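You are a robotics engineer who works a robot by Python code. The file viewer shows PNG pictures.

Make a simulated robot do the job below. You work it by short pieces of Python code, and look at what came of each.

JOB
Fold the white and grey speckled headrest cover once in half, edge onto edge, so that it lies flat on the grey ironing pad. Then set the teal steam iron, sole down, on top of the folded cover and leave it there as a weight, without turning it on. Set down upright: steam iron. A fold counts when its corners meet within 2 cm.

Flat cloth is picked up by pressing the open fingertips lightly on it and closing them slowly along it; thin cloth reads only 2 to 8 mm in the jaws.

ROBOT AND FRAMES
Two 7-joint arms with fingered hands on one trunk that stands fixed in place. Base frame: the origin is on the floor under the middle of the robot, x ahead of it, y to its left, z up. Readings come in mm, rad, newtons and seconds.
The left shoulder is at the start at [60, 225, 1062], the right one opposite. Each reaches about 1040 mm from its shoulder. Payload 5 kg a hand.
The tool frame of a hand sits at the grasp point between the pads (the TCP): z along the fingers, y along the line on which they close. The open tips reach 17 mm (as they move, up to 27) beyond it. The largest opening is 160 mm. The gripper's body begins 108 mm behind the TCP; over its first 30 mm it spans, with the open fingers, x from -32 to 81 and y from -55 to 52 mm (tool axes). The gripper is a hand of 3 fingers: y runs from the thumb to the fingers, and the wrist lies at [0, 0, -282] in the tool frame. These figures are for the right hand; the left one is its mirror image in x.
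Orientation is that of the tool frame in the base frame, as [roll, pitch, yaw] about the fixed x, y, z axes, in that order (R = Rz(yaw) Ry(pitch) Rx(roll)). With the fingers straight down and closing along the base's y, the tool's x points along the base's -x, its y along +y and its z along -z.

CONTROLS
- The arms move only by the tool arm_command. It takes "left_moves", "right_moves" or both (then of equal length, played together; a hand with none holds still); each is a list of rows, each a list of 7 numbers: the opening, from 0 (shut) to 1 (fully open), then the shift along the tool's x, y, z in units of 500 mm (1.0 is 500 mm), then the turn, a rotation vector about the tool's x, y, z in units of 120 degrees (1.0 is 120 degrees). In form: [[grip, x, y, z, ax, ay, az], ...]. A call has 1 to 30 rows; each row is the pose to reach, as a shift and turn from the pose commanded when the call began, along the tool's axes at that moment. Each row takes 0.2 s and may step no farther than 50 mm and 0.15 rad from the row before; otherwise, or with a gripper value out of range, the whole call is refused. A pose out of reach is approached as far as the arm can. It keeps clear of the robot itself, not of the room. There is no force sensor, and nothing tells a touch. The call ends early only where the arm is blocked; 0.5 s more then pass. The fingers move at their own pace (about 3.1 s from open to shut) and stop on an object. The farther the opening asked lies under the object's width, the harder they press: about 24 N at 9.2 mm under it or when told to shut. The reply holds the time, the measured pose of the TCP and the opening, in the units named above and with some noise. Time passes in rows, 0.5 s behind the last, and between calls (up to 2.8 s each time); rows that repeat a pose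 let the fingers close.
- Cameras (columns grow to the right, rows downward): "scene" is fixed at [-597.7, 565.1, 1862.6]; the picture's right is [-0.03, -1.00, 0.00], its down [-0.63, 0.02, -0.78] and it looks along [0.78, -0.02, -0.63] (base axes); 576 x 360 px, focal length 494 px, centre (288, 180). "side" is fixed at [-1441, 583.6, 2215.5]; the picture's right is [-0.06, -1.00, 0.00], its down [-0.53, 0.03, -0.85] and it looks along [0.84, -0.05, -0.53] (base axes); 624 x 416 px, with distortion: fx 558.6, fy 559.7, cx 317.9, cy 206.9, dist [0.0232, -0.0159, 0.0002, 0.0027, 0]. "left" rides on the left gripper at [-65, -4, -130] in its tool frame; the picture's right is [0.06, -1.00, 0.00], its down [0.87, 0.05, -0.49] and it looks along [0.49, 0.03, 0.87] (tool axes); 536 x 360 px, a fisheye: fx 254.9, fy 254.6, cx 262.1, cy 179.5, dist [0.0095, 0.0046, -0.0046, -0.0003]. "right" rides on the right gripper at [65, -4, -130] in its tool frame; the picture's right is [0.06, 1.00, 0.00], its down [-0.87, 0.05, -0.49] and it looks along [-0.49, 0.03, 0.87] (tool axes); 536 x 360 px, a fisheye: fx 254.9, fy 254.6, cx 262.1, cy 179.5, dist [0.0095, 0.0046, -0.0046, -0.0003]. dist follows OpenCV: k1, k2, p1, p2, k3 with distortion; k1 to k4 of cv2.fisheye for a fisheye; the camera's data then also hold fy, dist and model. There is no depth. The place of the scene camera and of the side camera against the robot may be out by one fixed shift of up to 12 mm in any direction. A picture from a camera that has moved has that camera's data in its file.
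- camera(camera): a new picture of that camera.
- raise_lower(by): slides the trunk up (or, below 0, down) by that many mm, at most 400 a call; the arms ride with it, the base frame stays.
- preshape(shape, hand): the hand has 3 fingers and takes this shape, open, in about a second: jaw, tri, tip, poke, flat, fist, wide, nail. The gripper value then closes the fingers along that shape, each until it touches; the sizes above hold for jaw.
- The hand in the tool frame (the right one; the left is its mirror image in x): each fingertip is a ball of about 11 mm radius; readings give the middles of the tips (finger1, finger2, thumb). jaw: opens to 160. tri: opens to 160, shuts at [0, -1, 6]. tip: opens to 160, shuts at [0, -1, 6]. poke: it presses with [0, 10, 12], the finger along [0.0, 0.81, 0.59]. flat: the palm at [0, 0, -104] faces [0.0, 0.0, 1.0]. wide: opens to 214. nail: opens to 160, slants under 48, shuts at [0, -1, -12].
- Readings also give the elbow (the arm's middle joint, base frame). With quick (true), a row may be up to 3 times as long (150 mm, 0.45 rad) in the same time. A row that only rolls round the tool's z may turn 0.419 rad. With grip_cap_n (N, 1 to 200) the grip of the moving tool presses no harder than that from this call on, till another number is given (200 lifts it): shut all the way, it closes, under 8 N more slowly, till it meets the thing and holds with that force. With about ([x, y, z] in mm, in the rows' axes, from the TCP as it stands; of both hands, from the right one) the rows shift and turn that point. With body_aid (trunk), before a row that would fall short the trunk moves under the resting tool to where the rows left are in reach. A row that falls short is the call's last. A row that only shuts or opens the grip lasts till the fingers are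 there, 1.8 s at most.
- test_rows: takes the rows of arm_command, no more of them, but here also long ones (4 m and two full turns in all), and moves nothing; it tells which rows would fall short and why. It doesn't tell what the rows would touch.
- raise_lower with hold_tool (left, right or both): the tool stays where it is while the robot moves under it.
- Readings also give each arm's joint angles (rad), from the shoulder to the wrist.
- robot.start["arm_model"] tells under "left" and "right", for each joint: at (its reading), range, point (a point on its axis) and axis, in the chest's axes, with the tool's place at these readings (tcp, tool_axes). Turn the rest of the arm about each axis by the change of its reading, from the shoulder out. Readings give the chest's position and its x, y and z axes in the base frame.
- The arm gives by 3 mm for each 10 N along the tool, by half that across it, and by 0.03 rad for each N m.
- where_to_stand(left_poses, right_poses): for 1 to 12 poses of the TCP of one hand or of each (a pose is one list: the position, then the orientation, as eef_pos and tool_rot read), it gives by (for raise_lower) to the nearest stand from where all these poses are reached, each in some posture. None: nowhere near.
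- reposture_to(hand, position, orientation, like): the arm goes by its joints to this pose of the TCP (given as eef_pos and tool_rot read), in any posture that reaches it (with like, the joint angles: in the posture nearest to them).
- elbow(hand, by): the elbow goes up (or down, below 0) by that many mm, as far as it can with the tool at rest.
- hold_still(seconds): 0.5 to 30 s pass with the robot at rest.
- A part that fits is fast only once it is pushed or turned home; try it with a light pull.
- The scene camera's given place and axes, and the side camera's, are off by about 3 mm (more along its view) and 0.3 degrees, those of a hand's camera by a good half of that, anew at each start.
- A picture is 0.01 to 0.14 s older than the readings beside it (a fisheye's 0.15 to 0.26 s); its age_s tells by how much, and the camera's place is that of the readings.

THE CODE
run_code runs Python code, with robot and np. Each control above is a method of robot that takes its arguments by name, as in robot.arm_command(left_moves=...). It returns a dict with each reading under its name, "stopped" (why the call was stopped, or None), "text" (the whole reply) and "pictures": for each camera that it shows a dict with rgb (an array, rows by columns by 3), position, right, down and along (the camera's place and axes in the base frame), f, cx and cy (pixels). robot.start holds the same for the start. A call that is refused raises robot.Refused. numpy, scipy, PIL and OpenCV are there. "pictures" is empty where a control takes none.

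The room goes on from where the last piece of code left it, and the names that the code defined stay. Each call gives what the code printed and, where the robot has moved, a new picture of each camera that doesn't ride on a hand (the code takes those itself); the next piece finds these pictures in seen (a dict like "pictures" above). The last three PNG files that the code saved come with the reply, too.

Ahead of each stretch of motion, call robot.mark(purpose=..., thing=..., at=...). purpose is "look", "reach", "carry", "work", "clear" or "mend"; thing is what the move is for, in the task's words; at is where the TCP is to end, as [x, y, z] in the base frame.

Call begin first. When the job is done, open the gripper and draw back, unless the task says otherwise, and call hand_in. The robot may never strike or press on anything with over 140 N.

Request:
begin()

```text
The code runs in /workdir/runs/start0.
t: 0.0
left_eef_pos: [421.2, 462.0, 1179.0]
left_tool_rot: [-3.142, 0.0, -3.141]
left_finger_gap: 160.1
left_shape: jaw
left_fingertips: [[-15.2, 91.3, 6.2], [15.0, 90.7, 5.8], [0.0, -92.1, 4.4]]
left_joint angles: [0.312, -0.047, 0.073, 1.574, -0.925, 1.854, 0.745]
left_elbow: [80.9, 367.5, 1438.7]
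right_eef_pos: [528.5, 62.1, 1176.5]
right_tool_rot: [3.14, 0.0, 3.14]
right_finger_gap: 160.0
right_shape: jaw
right_fingertips: [[16.3, 90.0, 7.8], [-15.2, 90.3, 7.0], [-0.2, -92.6, 4.3]]
right_joint angles: [-0.724, 0.618, -0.021, 1.147, -0.894, 1.963, -1.487]
right_elbow: [257.0, -166.1, 1407.1]
trunk travel left (down, up): [-450.0, 140.0]
chest position: [0.9, 0.4, 1062.7]
chest axes: [[1.0, 0.0, -0.0001], [0.0, 1.0, -0.0001], [0.0001, 0.0001, 1.0]]
at 0 s; pictures: scene, side
```

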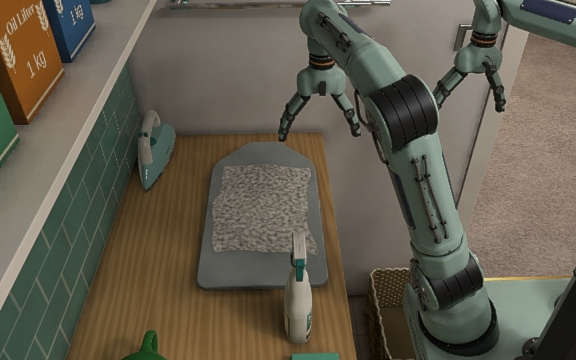

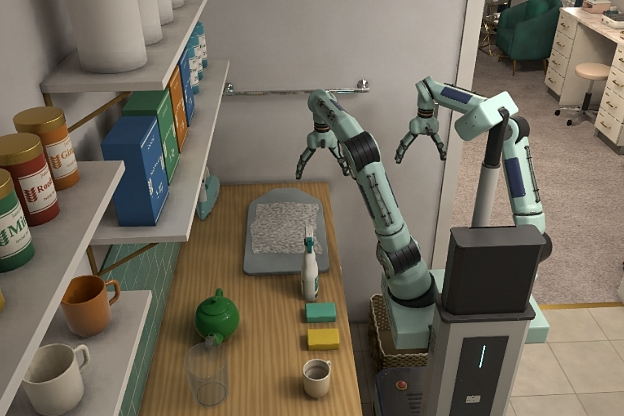

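```python
import json
from PIL import Image
s=robot.start
for k,v in s.items():
    if k not in('pictures','text'): print(k, v)
for k,p in s['pictures'].items():
    print(k,{a:b for a,b in p.items() if a!='rgb'})
P={}
for c in ['scene','side','left','right']:
    r=robot.camera(camera=c)
    P[c]=r['pictures'][c]
    print(c,{a:b for a,b in P[c].items() if a!='rgb'})
def save(p,name,sc=2,box=None):
    im=Image.fromarray(p['rgb'] if isinstance(p,dict) else p)
    if box: im=im.crop(box)
    im=im.resize((int(im.width*sc),int(im.height*sc)),Image.BICUBIC); im.save(name)
save(P['left'],'l.png'); save(P['right'],'r.png'); save(P['scene'],'s.png',4,(100,90,380,350))
```

```text
stopped None
t 0.0
left_eef_pos [421.2, 462.0, 1179.0]
left_tool_rot [-3.142, 0.0, -3.141]
left_finger_gap 160.1
left_shape jaw
left_fingertips [[-15.2, 91.3, 6.2], [15.0, 90.7, 5.8], [0.0, -92.1, 4.4]]
left_joint angles [0.312, -0.047, 0.073, 1.574, -0.925, 1.854, 0.745]
left_elbow [80.9, 367.5, 1438.7]
right_eef_pos [528.5, 62.1, 1176.5]
right_tool_rot [3.14, 0.0, 3.14]
right_finger_gap 160.0
right_shape jaw
right_fingertips [[16.3, 90.0, 7.8], [-15.2, 90.3, 7.0], [-0.2, -92.6, 4.3]]
right_joint angles [-0.724, 0.618, -0.021, 1.147, -0.894, 1.963, -1.487]
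right_elbow [257.0, -166.1, 1407.1]
trunk travel left (down, up) [-450.0, 140.0]
chest position [0.9, 0.4, 1062.7]
chest axes [[1.0, 0.0, -0.0001], [0.0, 1.0, -0.0001], [0.0001, 0.0001, 1.0]]
arm_model {'left': {'at': [0.31154, -0.04643, 0.07383, 1.57429, -0.9245, 1.85406, 0.74473], 'range': [[-2.25147, 2.25147], [-1.46608, 2.05949], [-2.56563, 2.56563], [0.03491, 2.56563], [-2.86234, 2.86234], [-2.86234, 2.86234], [-3.00197, 3.00197]], 'point': [[59.9, 166.1, -160.3], [59.9, 224.7, 0.1], [54.6, 264.3, 113.8], [79.9, 366.1, 377.6], [188.1, 405.5, 409.7], [421.4, 462.2, 400.0], [421.5, 462.2, 330.0]], 'axis': [[-0.0001, 0.3428, 0.9394], [-0.3065, 0.8942, -0.3263], [0.0443, -0.329, -0.9433], [-0.2356, 0.9141, -0.3299], [-0.971, -0.2357, 0.0404], [-0.6368, 0.5869, 0.5001], [-0.0002, -0.0001, 1.0]], 'slides': [False, False, False, False, False, False, False], 'tcp': [421.5, 462.2, 118.3], 'tool_axes': [[-1.0, 0.0001, -0.0002], [0.0001, 1.0, 0.0001], [0.0002, 0.0001, -1.0]]}, 'right': {'at': [-0.72379, 0.61837, -0.02042, 1.14581, -0.89448, 1.96384, -1.48685], 'range': [[-2.25147, 2.25147], [-1.46608, 2.05949], [-2.56563, 2.56563], [0.03491, 2.56563], [-2.86234, 2.86234], [-2.86234, 2.86234], [-3.00197, 3.00197]], 'point': [[59.9, -166.4, -160.4], [59.9, -225.0, 0.1], [112.3, -215.2, 108.2], [258.7, -165.5, 346.2], [348.6, -98.7, 388.1], [528.2, 60.6, 397.1], [528.2, 60.7, 327.1]], 'axis': [[0.0001, 0.343, -0.9393], [-0.6622, 0.7039, 0.257], [0.4344, 0.0811, 0.8971], [-0.6496, 0.7182, 0.2496], [0.7476, 0.6631, 0.0377], [-0.0717, 0.8635, -0.4993], [-0.0001, 0.001, -1.0]], 'slides': [False, False, False, False, False, False, False], 'tcp': [528.2, 60.9, 115.4], 'tool_axes': [[-1.0, 0.0011, 0.0001], [0.0011, 1.0, 0.001], [-0.0001, 0.001, -1.0]]}}
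scene {'position': array([-597.7,  565.1, 1862.6]), 'right': array([-0.0291, -0.9996,  0.    ]), 'down': array([-0.6312,  0.0184, -0.7754]), 'along': array([ 0.7751, -0.0226, -0.6314]), 'f': 494.5, 'cx': 288.0, 'cy': 180.0, 'age_s': 0.02}
right {'position': array([ 463.1,   57.5, 1307.7]), 'right': array([-0.0607,  0.9981,  0.0014]), 'down': array([0.869 , 0.0521, 0.4921]), 'along': array([ 0.491 ,  0.0311, -0.8706]), 'f': 254.9, 'cx': 262.1, 'cy': 179.5, 'fy': 254.6, 'dist': array([ 0.0095,  0.0046, -0.0046, -0.0003]), 'model': 'fisheye', 'age_s': 0.235}
left {'position': array([ 487.2,  457.3, 1309.7]), 'right': array([-6.180e-02, -9.981e-01,  1.000e-04]), 'down': array([-0.8686,  0.0538,  0.4926]), 'along': array([-0.4917,  0.0303, -0.8703]), 'f': 254.9, 'cx': 262.1, 'cy': 179.5, 'fy': 254.6, 'dist': array([ 0.0095,  0.0046, -0.0046, -0.0003]), 'model': 'fisheye', 'age_s': 0.193}
side {'position': array([-1441. ,   583.6,  2215.5]), 'right': array([-0.0601, -0.9982,  0.    ]), 'down': array([-0.5325,  0.032 , -0.8458]), 'along': array([ 0.8443, -0.0508, -0.5335]), 'f': 558.6, 'cx': 317.9, 'cy': 206.9, 'fy': 559.7, 'dist': array([ 0.0232, -0.0159,  0.0002,  0.0027,  0.    ]), 'model': 'radial', 'age_s': 0.045}
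scene {'position': array([-597.7,  565.1, 1862.6]), 'right': array([-0.0291, -0.9996,  0.    ]), 'down': array([-0.6312,  0.0184, -0.7754]), 'along': array([ 0.7751, -0.0226, -0.6314]), 'f': 494.5, 'cx': 288.0, 'cy': 180.0, 'age_s': 0.02}
side {'position': array([-1441. ,   583.6,  2215.5]), 'right': array([-0.0601, -0.9982,  0.    ]), 'down': array([-0.5325,  0.032 , -0.8458]), 'along': array([ 0.8443, -0.0508, -0.5335]), 'f': 558.6, 'cx': 317.9, 'cy': 206.9, 'fy': 559.7, 'dist': array([ 0.0232, -0.0159,  0.0002,  0.0027,  0.    ]), 'model': 'radial', 'age_s': 0.045}
left {'position': array([ 487.2,  457.3, 1309.7]), 'right': array([-6.180e-02, -9.981e-01,  1.000e-04]), 'down': array([-0.8686,  0.0538,  0.4926]), 'along': array([-0.4917,  0.0303, -0.8703]), 'f': 254.9, 'cx': 262.1, 'cy': 179.5, 'fy': 254.6, 'dist': array([ 0.0095,  0.0046, -0.0046, -0.0003]), 'model': 'fisheye', 'age_s': 0.193}
right {'position': array([ 463.1,   57.5, 1307.7]), 'right': array([-0.0607,  0.9981,  0.0014]), 'down': array([0.869 , 0.0521, 0.4921]), 'along': array([ 0.491 ,  0.0311, -0.8706]), 'f': 254.9, 'cx': 262.1, 'cy': 179.5, 'fy': 254.6, 'dist': array([ 0.0095,  0.0046, -0.0046, -0.0003]), 'model': 'fisheye', 'age_s': 0.235}
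at 0 s; pictures: l.png, r.png, s.png
```

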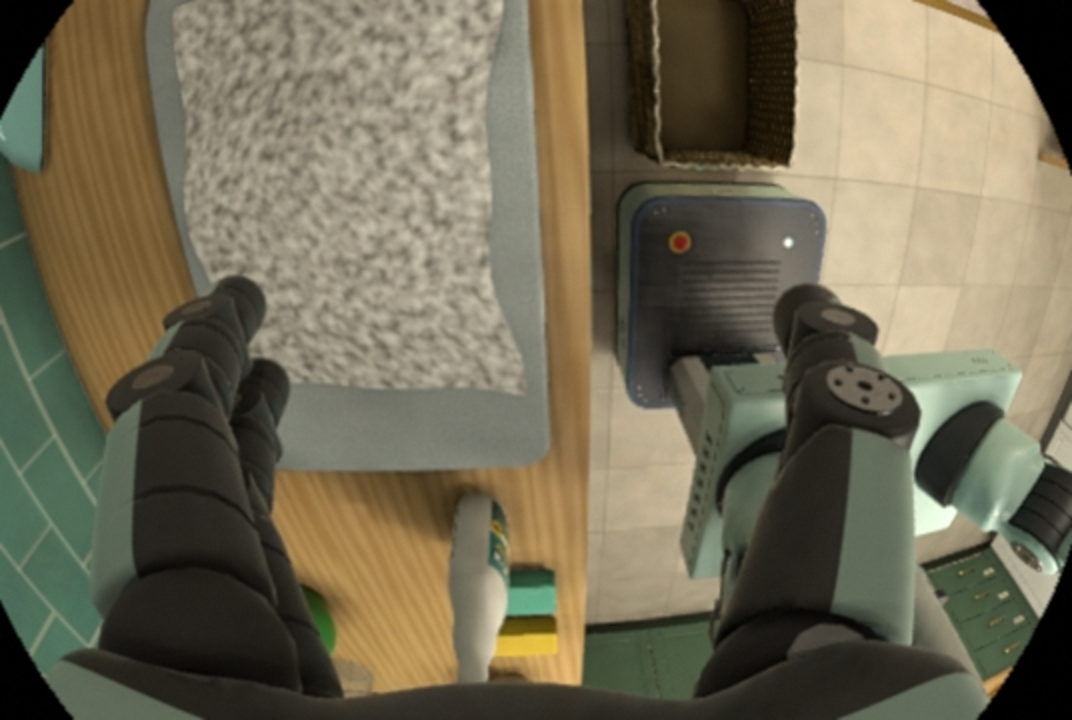

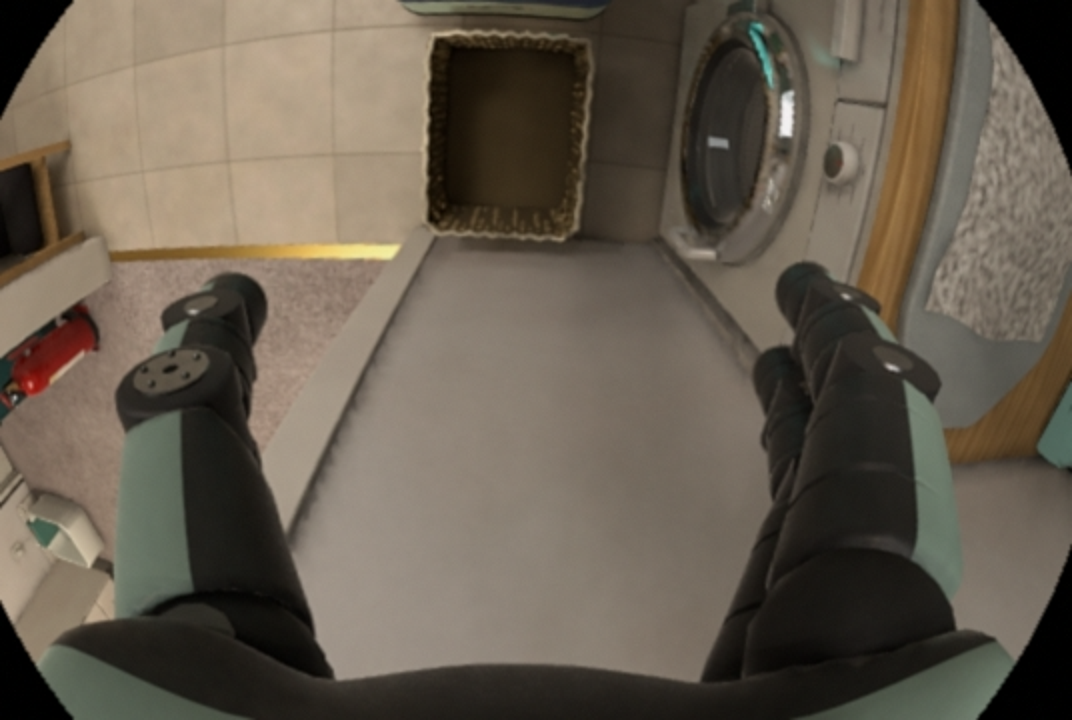

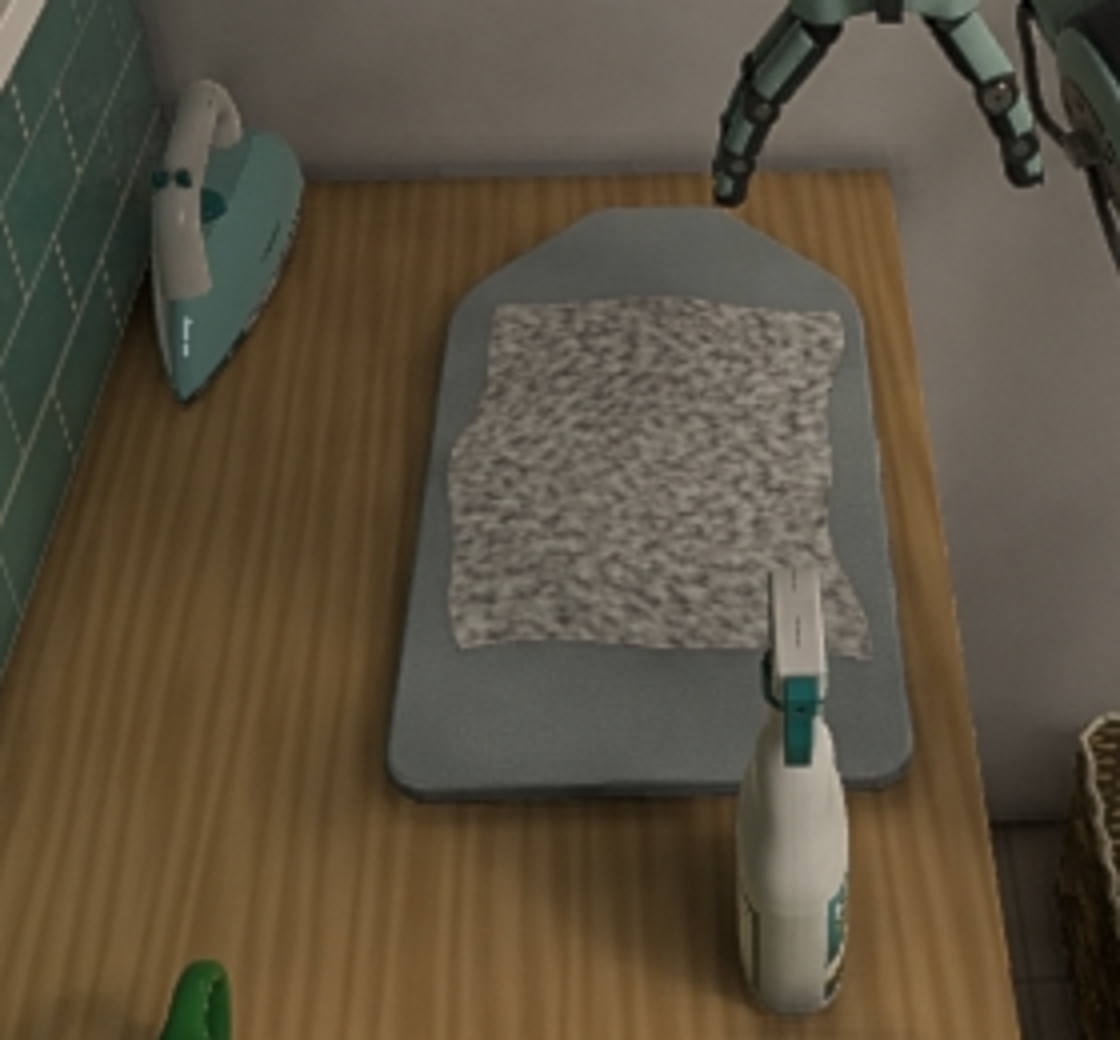

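```python
import cv2
from scipy.spatial.transform import Rotation as Rot
def Kof(p): return np.array([[p['f'],0,p['cx']],[0,p.get('fy',p['f']),p['cy']],[0,0,1.]])
def ray(p,u,v):
    K=Kof(p); pt=np.array([[[u,v]]],float)
    m=p.get('model')
    if m=='fisheye':
        xd=(u-p['cx'])/p['f']; yd=(v-p['cy'])/p['fy']; td=np.hypot(xd,yd); k=p['dist']; th=td
        for i in range(30): th=td/(1+k[0]*th**2+k[1]*th**4+k[2]*th**6+k[3]*th**8)
        d=np.array([np.sin(th)*xd/max(td,1e-9),np.sin(th)*yd/max(td,1e-9),np.cos(th)])
    elif m=='radial':
        q=cv2.undistortPoints(pt,K,np.array(p['dist'],float))[0,0]; d=np.array([q[0],q[1],1])
    else: d=np.array([(u-p['cx'])/p['f'],(v-p['cy'])/p['f'],1])
    d=d[0]*np.array(p['right'])+d[1]*np.array(p['down'])+d[2]*np.array(p['along'])
    return np.array(p['position'],float), d/np.linalg.norm(d)
def proj(p,X):
    X=np.atleast_2d(np.array(X,float))-p['position']
    c=np.stack([X@p['right'],X@p['down'],X@p['along']],1)
    m=p.get('model')
    if m=='fisheye':
        r=np.hypot(c[:,0],c[:,1]); th=np.arctan2(r,c[:,2]); k=p['dist']
        td=th*(1+k[0]*th**2+k[1]*th**4+k[2]*th**6+k[3]*th**8)
        return np.stack([p['cx']+p['f']*td*c[:,0]/np.maximum(r,1e-9),p['cy']+p['fy']*td*c[:,1]/np.maximum(r,1e-9)],1)
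    if m=='radial':
        return cv2.projectPoints(c,np.zeros(3),np.zeros(3),Kof(p),np.array(p['dist'],float))[0][:,0]
    return np.stack([p['cx']+p['f']*c[:,0]/c[:,2],p['cy']+p['f']*c[:,1]/c[:,2]],1)
def onz(p,u,v,z):
    o,d=ray(p,u,v); return o+d*(z-o[2])/d[2]
def tri(*obs):
    A=np.zeros((3,3));b=np.zeros(3);R=[]
    for p,u,v in obs:
        o,d=ray(p,u,v); M=np.eye(3)-np.outer(d,d); A+=M;b+=M@o;R.append((o,M))
    X=np.linalg.solve(A,b); return X.round(1),[round(float(np.linalg.norm(M@(X-o))),1) for o,M in R]
def sc4(x,y): return (P['scene'],100+x/4-0.5+0.125,90+y/4-0.5+0.125)
def h2(c,x,y): return (P[c],x/2-0.25,y/2-0.25)
print('near right cloth',tri(sc4(871,657),h2('left',525,394)))
print('far left cloth',tri(sc4(495,305),h2('left',173,12)))
print('far right cloth',tri(sc4(841,313),h2('right',927,308)))
print('far left cloth r',tri(sc4(495,305),h2('right',1035,340)))
print('iron tip',tri(sc4(185,402),h2('left',38,172)))
def ortho(p,z,x0,x1,y0,y1,res=0.5):
    xs=np.arange(x1,x0,-res); ys=np.arange(y1,y0,-res)
    Y,X=np.meshgrid(ys,xs); pts=np.stack([X.ravel(),Y.ravel(),np.full(X.size,z)],1)
    uv=proj(p,pts).astype(np.float32).reshape(X.shape+(2,))
    im=cv2.remap(p['rgb'],uv[...,0],uv[...,1],cv2.INTER_CUBIC)
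    return im
save(P['side'],'side.png',5,(180,150,360,320))
save(P['scene'],'iron.png',10,(120,100,200,200))
```

```text
near right cloth (array([242.5, 469.6, 938.3]), [2.5, 2.5])
far left cloth (array([608.8, 727.3, 939.4]), [0.8, 0.8])
far right cloth (array([589.9, 463.3, 939.8]), [1.3, 1.3])
far left cloth r (array([615.4, 727.2, 927.7]), [6.3, 6.3])
iron tip (array([520.3, 950.6, 925.9]), [2.2, 2.2])
at 0 s; pictures: side.png, iron.png
```

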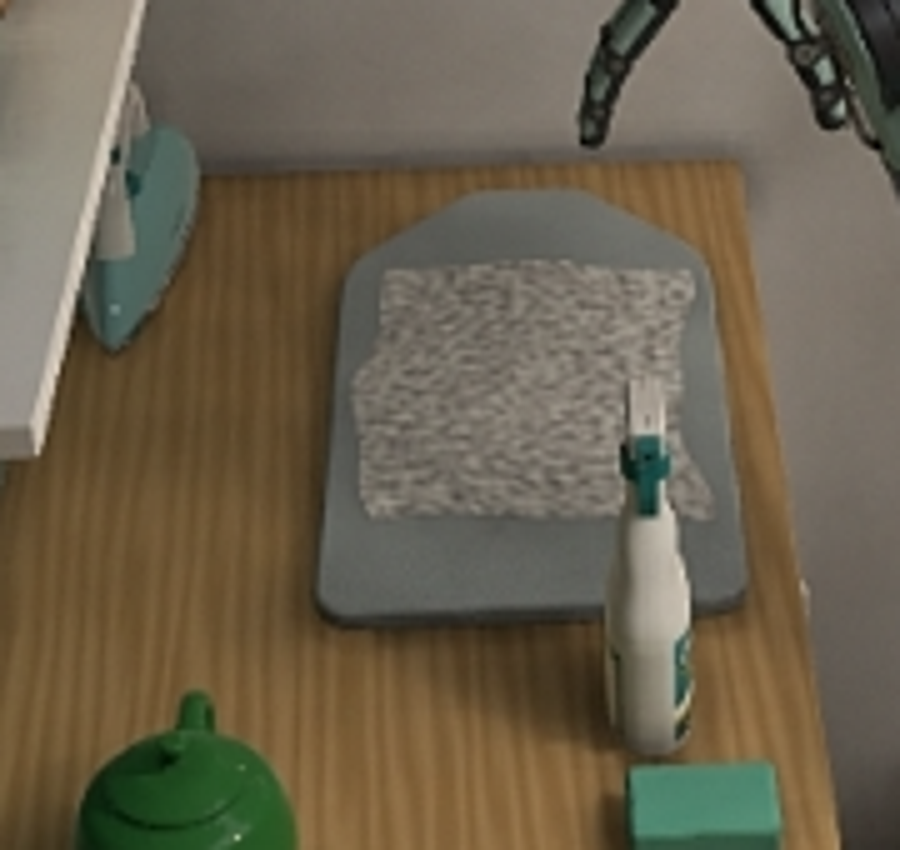

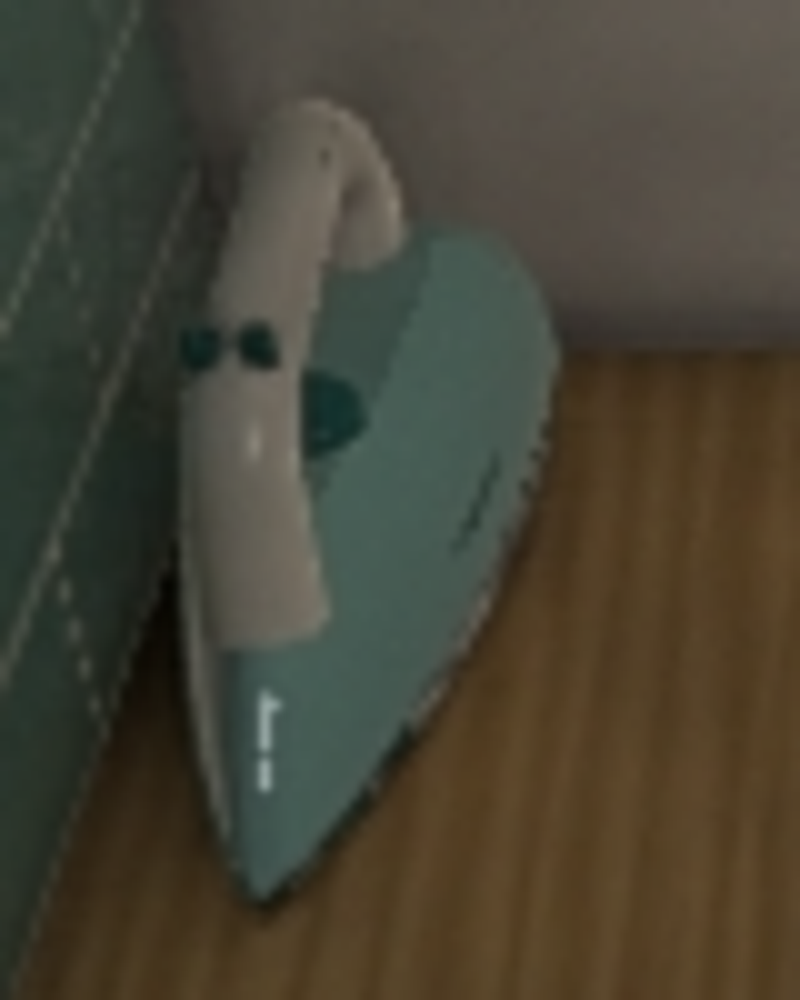

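```python
def grid(im,x0,x1,y0,y1,res,step=50):
    im=np.ascontiguousarray(im.copy())
    for x in range(int(np.ceil(x0/step))*step,int(x1),step):
        r=int(round((x1-x)/res)); cv2.line(im,(0,r),(12,r),(255,255,0),1); cv2.putText(im,str(x),(14,r+4),0,0.4,(255,255,0),1)
        for y in range(int(np.ceil(y0/step))*step,int(y1),step):
            c=int(round((y1-y)/res)); cv2.drawMarker(im,(c,r),(255,0,0),cv2.MARKER_CROSS,6,1)
    for y in range(int(np.ceil(y0/step))*step,int(y1),step):
        c=int(round((y1-y)/res)); cv2.putText(im,str(y),(c-12,12),0,0.4,(255,255,0),1)
    return im
def og(p,z,x0,x1,y0,y1,res=0.6): return grid(ortho(p,z,x0,x1,y0,y1,res),x0,x1,y0,y1,res)
B=(100,800,380,800)
Image.fromarray(og(P['scene'],938,*B)).save('a.png')
Image.fromarray(og(P['left'],938,*B)).save('b.png')
Image.fromarray(og(P['side'],938,*B)).save('c.png')
```

```text
at 0 s; pictures: a.png, b.png, c.png
```

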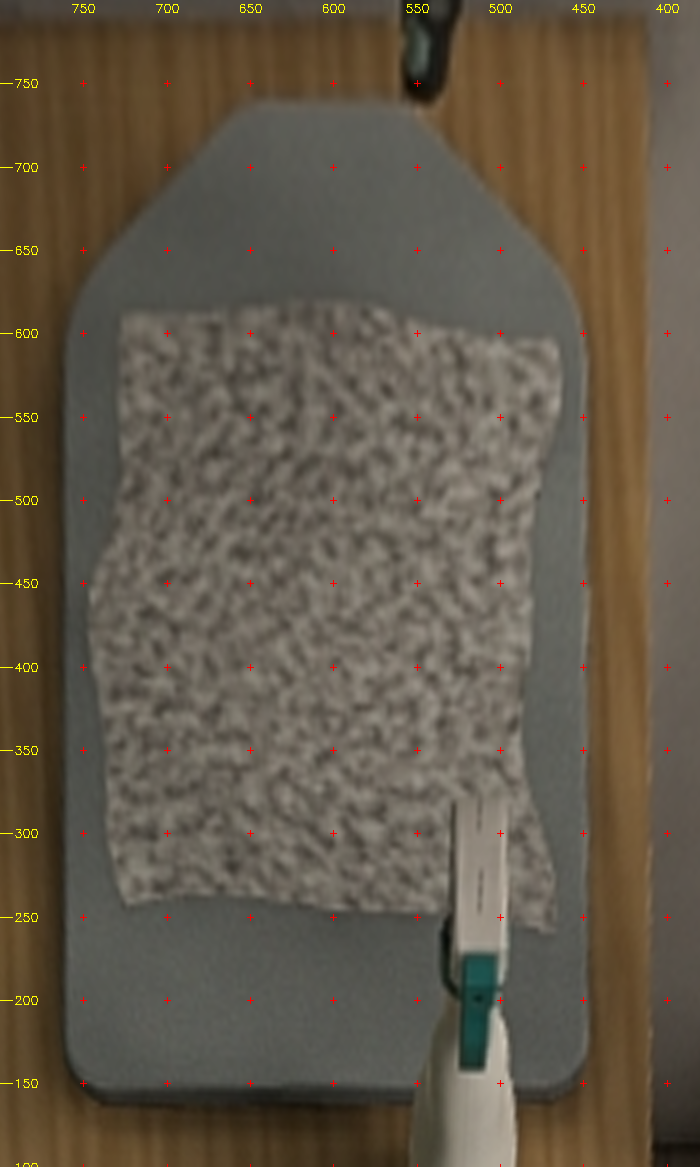

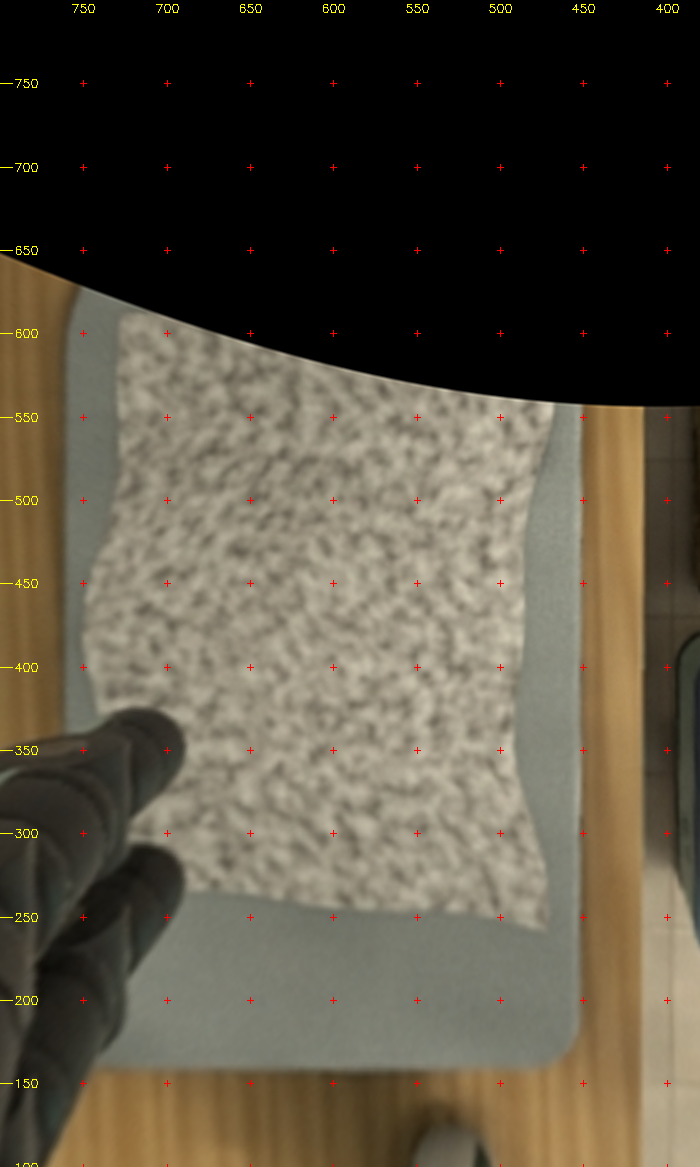

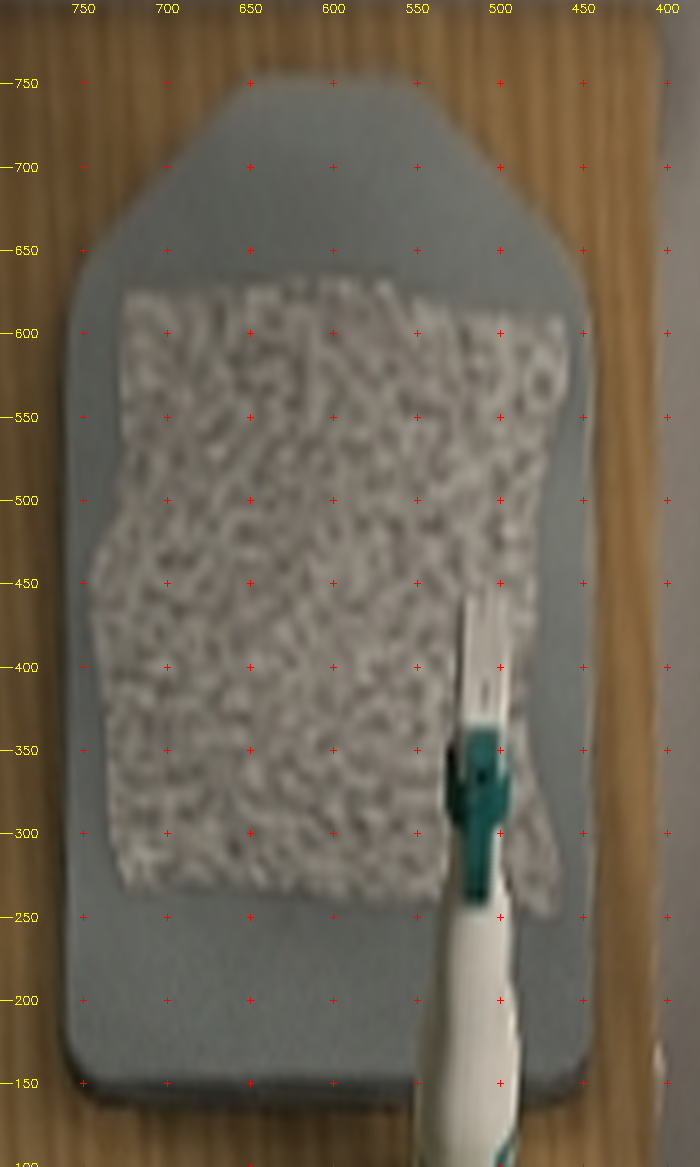

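```python
save(P['scene'],'a.png',3,(0,0,420,360))
save(P['side'],'b.png',3,(0,0,420,416))
```

```text
at 0 s; pictures: a.png, b.png
```

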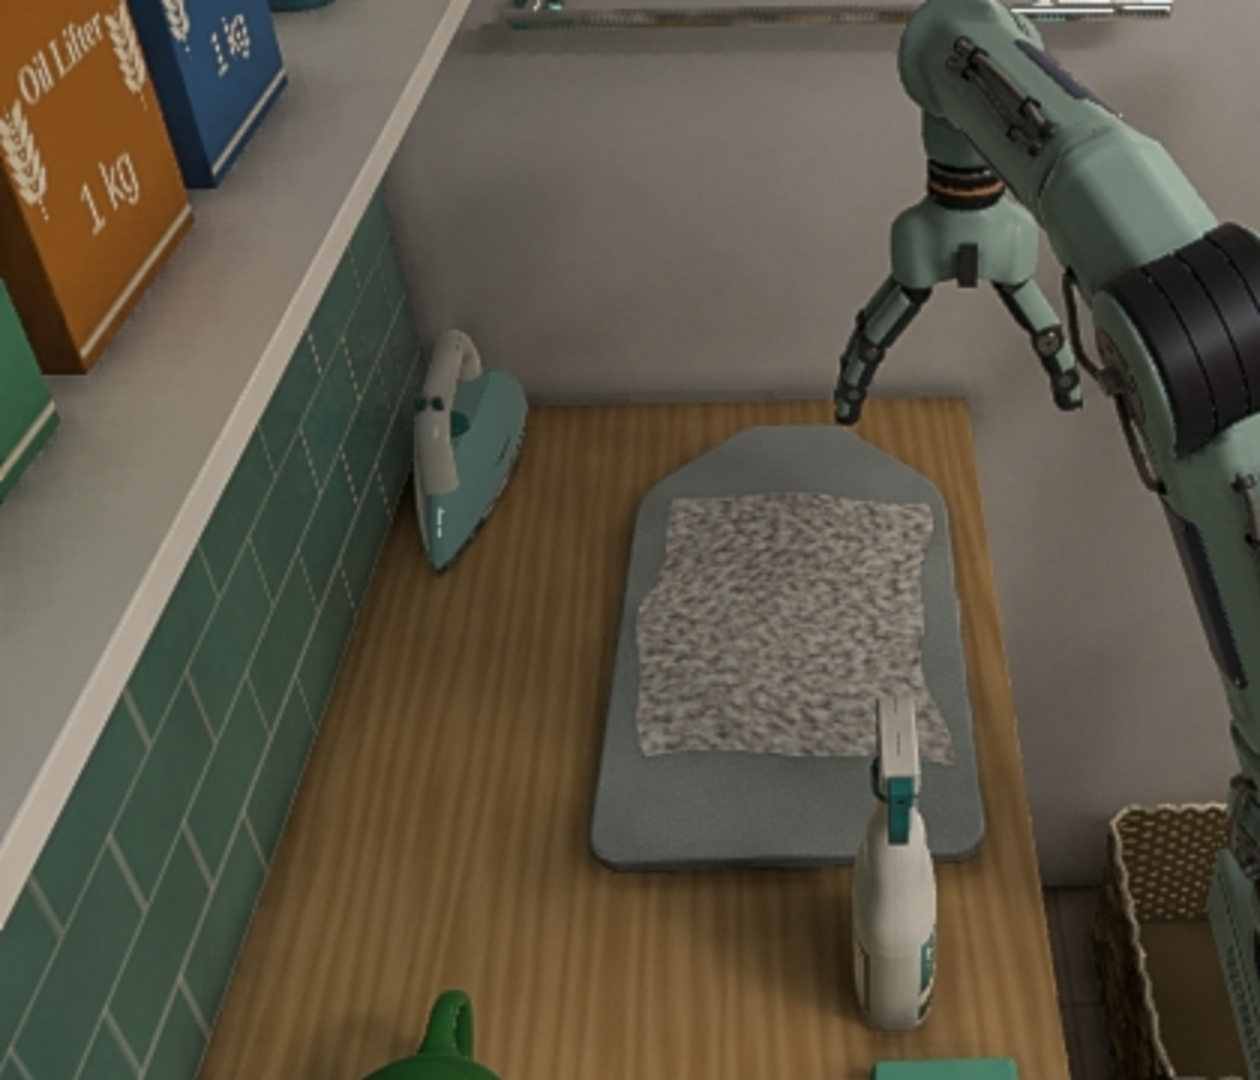

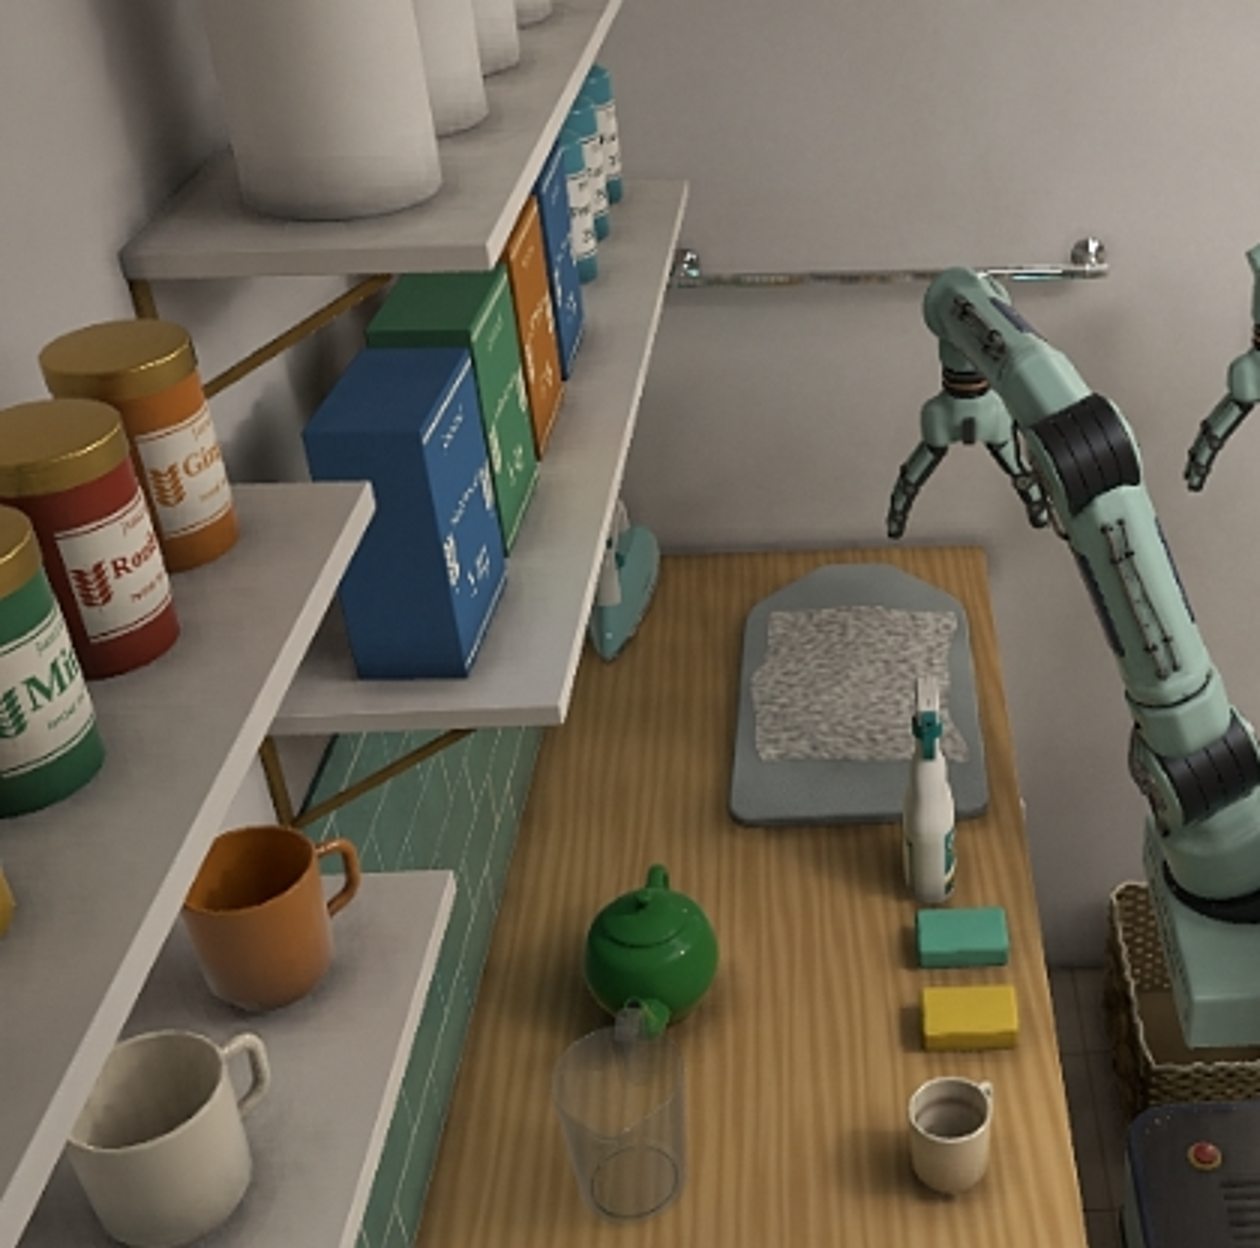

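```python
def s3(c,x,y): return (P[c],(x+.5)/3-.5,(y+.5)/3-.5)
# shelf edge line along x
def yz(ob):
    o,d=ray(*ob); return o[1:],d[1:]/np.linalg.norm(d[1:])
def yzx(a,b):
    (o1,d1),(o2,d2)=yz(a),yz(b); t=np.linalg.solve(np.stack([d1,-d2],1),o2-o1); return o1+t[0]*d1
print('shelf top edge',yzx(s3('scene',452,0),s3('side',684,182)),yzx(s3('scene',0,873),s3('side',560,708)))
print('bottle nozzle',tri(s3('scene',895,697),s3('side',929,680)))
print('bottle top rear',tri(s3('scene',901,778),s3('side',929,711)))
print('bottle base',onz(*s3('scene',897,1030),920))
print('bar right end',tri(s3('scene',1171,10),s3('side',1108,270)))
print('counter far right',onz(*s3('scene',966,398),920),tri(s3('scene',966,398),s3('side',985,547)))
print('wall', onz(*s3('scene',380,565),920), onz(*s3('scene',205,1070),920))
print('counter edge',onz(*s3('scene',1060,1070),920),onz(*h2('left',586,300),920),onz(*s3('scene',1060,1070),900),onz(*h2('left',586,300),900))
def s10(x,y): return (P['scene'],120+(x+.5)/10-.5,100+(y+.5)/10-.5)
def sd5(x,y): return (P['side'],180+(x+.5)/5-.5,150+(y+.5)/5-.5)
print('iron tip',tri(s10(260,910),sd5(115,350)))
print('iron btn',tri(s10(258,345),sd5(118,154)))
print('iron dial',tri(s10(340,410),sd5(135,183)))
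print('iron rear',tri(s10(450,228),sd5(165,125)))
for y in (940,950,960):
    o,d=ray(*s10(230,345)); print('between buttons at y',y,o+d*(y-o[1])/d[1])
    o,d=ray(*s10(312,98)); print('  handle rear top',o+d*(y-o[1])/d[1])

AM=robot.start['arm_model']
def fk(h,q,chest=np.array([0.9,0.4,1062.7])):
    m=AM[h]; R=np.eye(3); t=np.zeros(3); pts=[]
    for i in range(7):
        a=np.array(m['axis'][i]); a=a/np.linalg.norm(a); p=np.array(m['point'][i])
        pts.append(R@p+t+chest)
        Ri=Rot.from_rotvec(a*(q[i]-m['at'][i])).as_matrix()
        t=R@(p-Ri@p)+t; R=R@Ri
    T=R@np.array(m['tcp'])+t+chest; Rt=R@np.array(m['tool_axes']).T
    return T,Rt,np.array(pts)
print(fk('left',robot.start['left_joint angles']))
```

```text
shelf top edge [ 812.31285568 1516.43782834] [ 810.16471348 1513.07432065]
bottle nozzle (array([  81.8,  523.1, 1178.6]), [2.8, 2.8])
bottle top rear (array([  -6.2,  525.4, 1199.4]), [1.1, 1.1])
bottle base [  4.22247111 524.61473177 920.        ]
bar right end (array([ 843. ,  225.5, 1354.3]), [3.9, 3.9])
counter far right [814.46935016 408.58827865 920.        ] (array([791.8, 406.9, 936.7]), [4.5, 4.5])
wall [ 535.86285849 1010.81917922  920.        ] [ -13.21550999 1010.16156355  920.        ]
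counter edge [-30.62801856 412.03291862 920.        ] [320.65010516 416.514347   920.        ] [-18.59593748 408.78515538 900.        ] [312.10250984 414.42116491 900.        ]
iron tip (array([478.2, 937.3, 958.5]), [1.4, 1.4])
iron btn (array([ 565.7,  930.5, 1091.3]), [1.5, 1.5])
iron dial (array([ 622.3,  928.8, 1030.8]), [2.0, 2.0])
iron rear (array([ 725.8,  913.9, 1028.4]), [2.5, 2.5])
between buttons at y 940 [ 573.13146678  940.         1085.09404754]
  handle rear top [ 700.49388505  940.         1088.73315758]
between buttons at y 950 [ 604.36196736  950.         1064.35502507]
  handle rear top [ 735.12162271  950.         1068.09120393]
between buttons at y 960 [ 635.59246794  960.         1043.6160026 ]
  handle rear top [ 769.74936038  960.         1047.44925028]
(array([ 422.09345883,  463.28800663, 1181.15854283]), array([[-9.99998612e-01, -1.61671584e-03,  4.60323141e-04],
       [-1.61635322e-03,  9.99998359e-01,  8.30423140e-04],
       [-4.61674956e-04,  8.29657919e-04, -9.99999574e-01]]), array([[  60.8       ,  166.5       ,  902.4       ],
       [  60.79997069,  225.10000737, 1062.79999731],
       [  55.43548161,  264.67683821, 1176.50503993],
       [  80.57202023,  366.47581963, 1440.32105879],
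       [ 188.70188222,  406.03108451, 1472.46641566],
       [ 421.92007936,  463.08219467, 1462.85843204],
       [ 422.03831202,  463.13344869, 1392.85847923]]))
at 0 s; pictures: none, as the robot has not moved
```

```python
st=dict(robot.start)
def Rof(rpy): return Rot.from_euler('xyz',rpy).as_matrix()
def frame(zdir,yhint):
    z=np.array(zdir,float); z/=np.linalg.norm(z); y=np.array(yhint,float); y=y-z*(y@z); y/=np.linalg.norm(y)
    return np.stack([np.cross(y,z),y,z],1)
def tilt(az,th): 
    az,th=np.radians(az),np.radians(th); return np.array([np.sin(th)*np.cos(az),np.sin(th)*np.sin(az),-np.cos(th)])
def row(p0,R0,p,R,g):
    return [float(g)]+list(R0.T@(np.array(p)-p0)/500)+list(Rot.from_matrix(R0.T@R).as_rotvec()/np.radians(120))
cur={h:(np.array(st[h+'_eef_pos']),Rof(st[h+'_tool_rot'])) for h in('left','right')}
for sy in (1,-1):
  for name,poses in [('near',dict(left=((272,712,1000),frame(tilt(0,0),(sy,0,0))),right=((262,485,1000),frame(tilt(90,5),(sy,0,0))))),]:
    L=[row(*cur['left'],*poses['left'],0.3)]; Rr=[row(*cur['right'],*poses['right'],0.3)]
    for kw in (dict(left_moves=L),dict(right_moves=Rr),dict(left_moves=L,right_moves=Rr)):
        try:
            r=robot.test_rows(**kw); print(sy,list(kw),r['text'])
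        except robot.Refused as e: print('ref',e)
```

```text
1 ['left_moves'] every row is in reach
left fingertips at the last pose, as now bent (base frame): [[364.0, 697.0, 995.0], [364.0, 727.0, 995.0], [181.0, 712.0, 996.0]]
1 ['right_moves'] every row is in reach
right fingertips at the last pose, as now bent (base frame): [[352.0, 499.0, 995.0], [352.0, 469.0, 992.0], [170.0, 484.0, 996.0]]
1 ['left_moves', 'right_moves'] every row is in reach
left fingertips at the last pose, as now bent (base frame): [[364.0, 697.0, 995.0], [364.0, 727.0, 995.0], [181.0, 712.0, 996.0]]
right fingertips at the last pose, as now bent (base frame): [[352.0, 499.0, 995.0], [352.0, 469.0, 992.0], [170.0, 484.0, 996.0]]
-1 ['left_moves'] every row is in reach
left fingertips at the last pose, as now bent (base frame): [[182.0, 727.0, 995.0], [182.0, 697.0, 995.0], [365.0, 712.0, 996.0]]
-1 ['right_moves'] every row is in reach
right fingertips at the last pose, as now bent (base frame): [[172.0, 469.0, 992.0], [172.0, 499.0, 995.0], [354.0, 484.0, 995.0]]
-1 ['left_moves', 'right_moves'] every row is in reach
left fingertips at the last pose, as now bent (base frame): [[182.0, 727.0, 995.0], [182.0, 697.0, 995.0], [365.0, 712.0, 996.0]]
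right fingertips at the last pose, as now bent (base frame): [[172.0, 469.0, 992.0], [172.0, 499.0, 995.0], [354.0, 484.0, 995.0]]
at 0 s; pictures: scene, side
```

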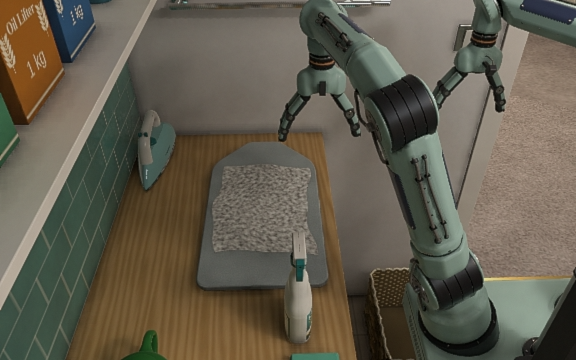

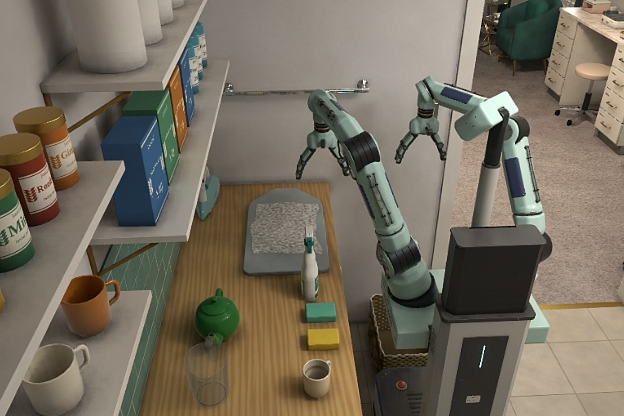

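```python
from scipy.optimize import least_squares
def ik(h,p,R,q0,chest=np.array([0.9,0.4,1062.7]),w=3.0):
    rg=np.array(AM[h]['range'])
    def f(q):
        T,Rt,_=fk(h,q,chest)
        return np.r_[T-p,300*Rot.from_matrix(Rt@R.T).as_rotvec(),w*(q-q0)]
    r=least_squares(f,np.clip(q0,rg[:,0]+1e-3,rg[:,1]-1e-3),bounds=(rg[:,0],rg[:,1]))
    return r.x,np.linalg.norm(r.fun[:6])
def interp(a,b,s):
    return (np.array(a[0])*(1-s)+np.array(b[0])*s, Rot.from_rotvec(s*Rot.from_matrix(b[1]@a[1].T).as_rotvec()).as_matrix()@a[1])
def simpath(h,poses,q0,start,chest=np.array([0.9,0.4,1062.7]),n=6):
    q=np.array(q0,float); a=start
    for b in poses:
        for s in np.linspace(0,1,n+1)[1:]:
            p,R=interp(a,b,s); q,e=ik(h,p,R,q,chest)
        a=b; pts=fk(h,q,chest)[2]
        print(h,np.round(b[0]),'err',round(e,1),'q',q.round(2),'elbow',pts[3].round(),'wrist',pts[5].round())
    return q
for sy in (1,-1):
    Lp=[((272,712,1000),frame(tilt(0,0),(sy,0,0))),((272,712,950),frame(tilt(0,0),(sy,0,0))),((430,712,1080),frame(tilt(0,0),(sy,0,0))),((600,712,960),frame(tilt(60,10),(sy,0,0)))]
    Rp=[((262,485,1000),frame(tilt(90,0),(sy,0,0))),((262,485,950),frame(tilt(90,0),(sy,0,0))),((425,485,1080),frame(tilt(80,25),(sy,0,0))),((590,482,960),frame(tilt(80,38),(sy,0,0)))]
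    r=robot.test_rows(left_moves=[row(*cur['left'],*p,0.3) for p in Lp],right_moves=[row(*cur['right'],*p,0.3) for p in Rp]); print(sy,r['text'])
    simpath('left',Lp,st['left_joint angles'],cur['left']); simpath('right',Rp,st['right_joint angles'],cur['right'])
print(r.keys())
```

```text
1 right hand would fall short: row 1 (row 1: the arm is stretched; short by 20.0 mm and 0.052 rad; another posture of the arm reaches the last pose; with body_aid the robot looks for a place from which the rows are in reach)
left fingertips at the last pose, as now bent (base frame): [[692.0, 697.0, 961.0], [692.0, 727.0, 965.0], [509.0, 714.0, 948.0]]
right fingertips at the last pose, as now bent (base frame): [[680.0, 491.0, 972.0], [680.0, 467.0, 953.0], [499.0, 490.0, 949.0]]
left [ 272  712 1000] err 0.0 q [ 0.73  0.12 -0.37  1.64 -0.49  1.28 -1.41] elbow [ 112.  422. 1411.] wrist [ 272.  712. 1282.]
left [272 712 950] err 0.0 q [ 0.76  0.17 -0.38  1.7  -0.41  1.13 -1.38] elbow [ 126.  435. 1401.] wrist [ 272.  712. 1232.]
left [ 430  712 1080] err 0.0 q [ 0.56  0.34 -0.31  1.13 -0.65  1.72 -1.36] elbow [ 197.  444. 1374.] wrist [ 430.  712. 1362.]
left [600 712 960] err 0.0 q [ 0.47  0.65 -0.27  0.99 -0.56  1.34 -1.01] elbow [ 300.  453. 1295.] wrist [ 575.  670. 1237.]
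right [ 262  485 1000] err 7.7 q [-1.33  1.52 -0.23  0.21 -0.61  2.15  0.53] elbow [ 166.  147. 1180.] wrist [ 259.  475. 1280.]
right [262 485 950] err 0.1 q [-1.33  1.52 -0.19  0.36 -0.55  1.96  0.63] elbow [ 163.  147. 1181.] wrist [ 262.  485. 1232.]
right [ 425  485 1080] err 0.0 q [-1.11  1.18 -0.08  0.69 -0.34  1.38  0.67] elbow [ 235.   58. 1292.] wrist [ 404.  368. 1335.]
right [590 482 960] err 0.0 q [-0.81  1.37  0.06  0.63 -0.17  0.98  0.52] elbow [ 336.   36. 1202.] wrist [ 560.  311. 1182.]
-1 right hand would fall short: row 1 (row 1: the arm is stretched; short by 20.0 mm and 0.052 rad; another posture of the arm reaches the last pose; with body_aid the robot looks for a place from which the rows are in reach)
left fingertips at the last pose, as now bent (base frame): [[510.0, 729.0, 950.0], [510.0, 699.0, 945.0], [693.0, 712.0, 964.0]]
right fingertips at the last pose, as now bent (base frame): [[501.0, 479.0, 938.0], [501.0, 503.0, 956.0], [682.0, 478.0, 964.0]]
left [ 272  712 1000] err 0.0 q [ 0.74  0.11 -0.36  1.64 -0.49  1.28  1.73] elbow [ 112.  422. 1411.] wrist [ 272.  712. 1282.]
left [272 712 950] err 0.0 q [ 0.77  0.17 -0.36  1.7  -0.42  1.13  1.76] elbow [ 126.  436. 1401.] wrist [ 272.  712. 1232.]
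left [ 430  712 1080] err 0.0 q [ 0.57  0.34 -0.3   1.13 -0.66  1.72  1.78] elbow [ 196.  445. 1373.] wrist [ 430.  712. 1362.]
left [600 712 960] err 0.0 q [ 0.48  0.65 -0.26  0.99 -0.57  1.34  2.13] elbow [ 299.  454. 1295.] wrist [ 575.  670. 1237.]
right [ 262  485 1000] err 7.7 q [-1.29  1.52  0.2   0.22 -1.04  2.15 -2.56] elbow [ 167.  147. 1180.] wrist [ 259.  475. 1280.]
right [262 485 950] err 0.1 q [-1.26  1.52  0.25  0.36 -0.99  1.98 -2.43] elbow [ 176.  144. 1179.] wrist [ 262.  485. 1232.]
right [ 425  485 1080] err 0.0 q [-0.96  1.2   0.41  0.69 -0.85  1.42 -2.31] elbow [ 271.   43. 1280.] wrist [ 404.  368. 1335.]
right [590 482 960] err 0.0 q [-0.68  1.41  0.53  0.63 -0.75  1.02 -2.44] elbow [ 361.   16. 1183.] wrist [ 560.  311. 1182.]
dict_keys(['stopped', 'text', 'right hand would fall short', 'left fingertips at the last pose, as now bent (base frame)', 'right fingertips at the last pose, as now bent (base frame)', 'pictures'])
at 0 s; pictures: scene, side
```

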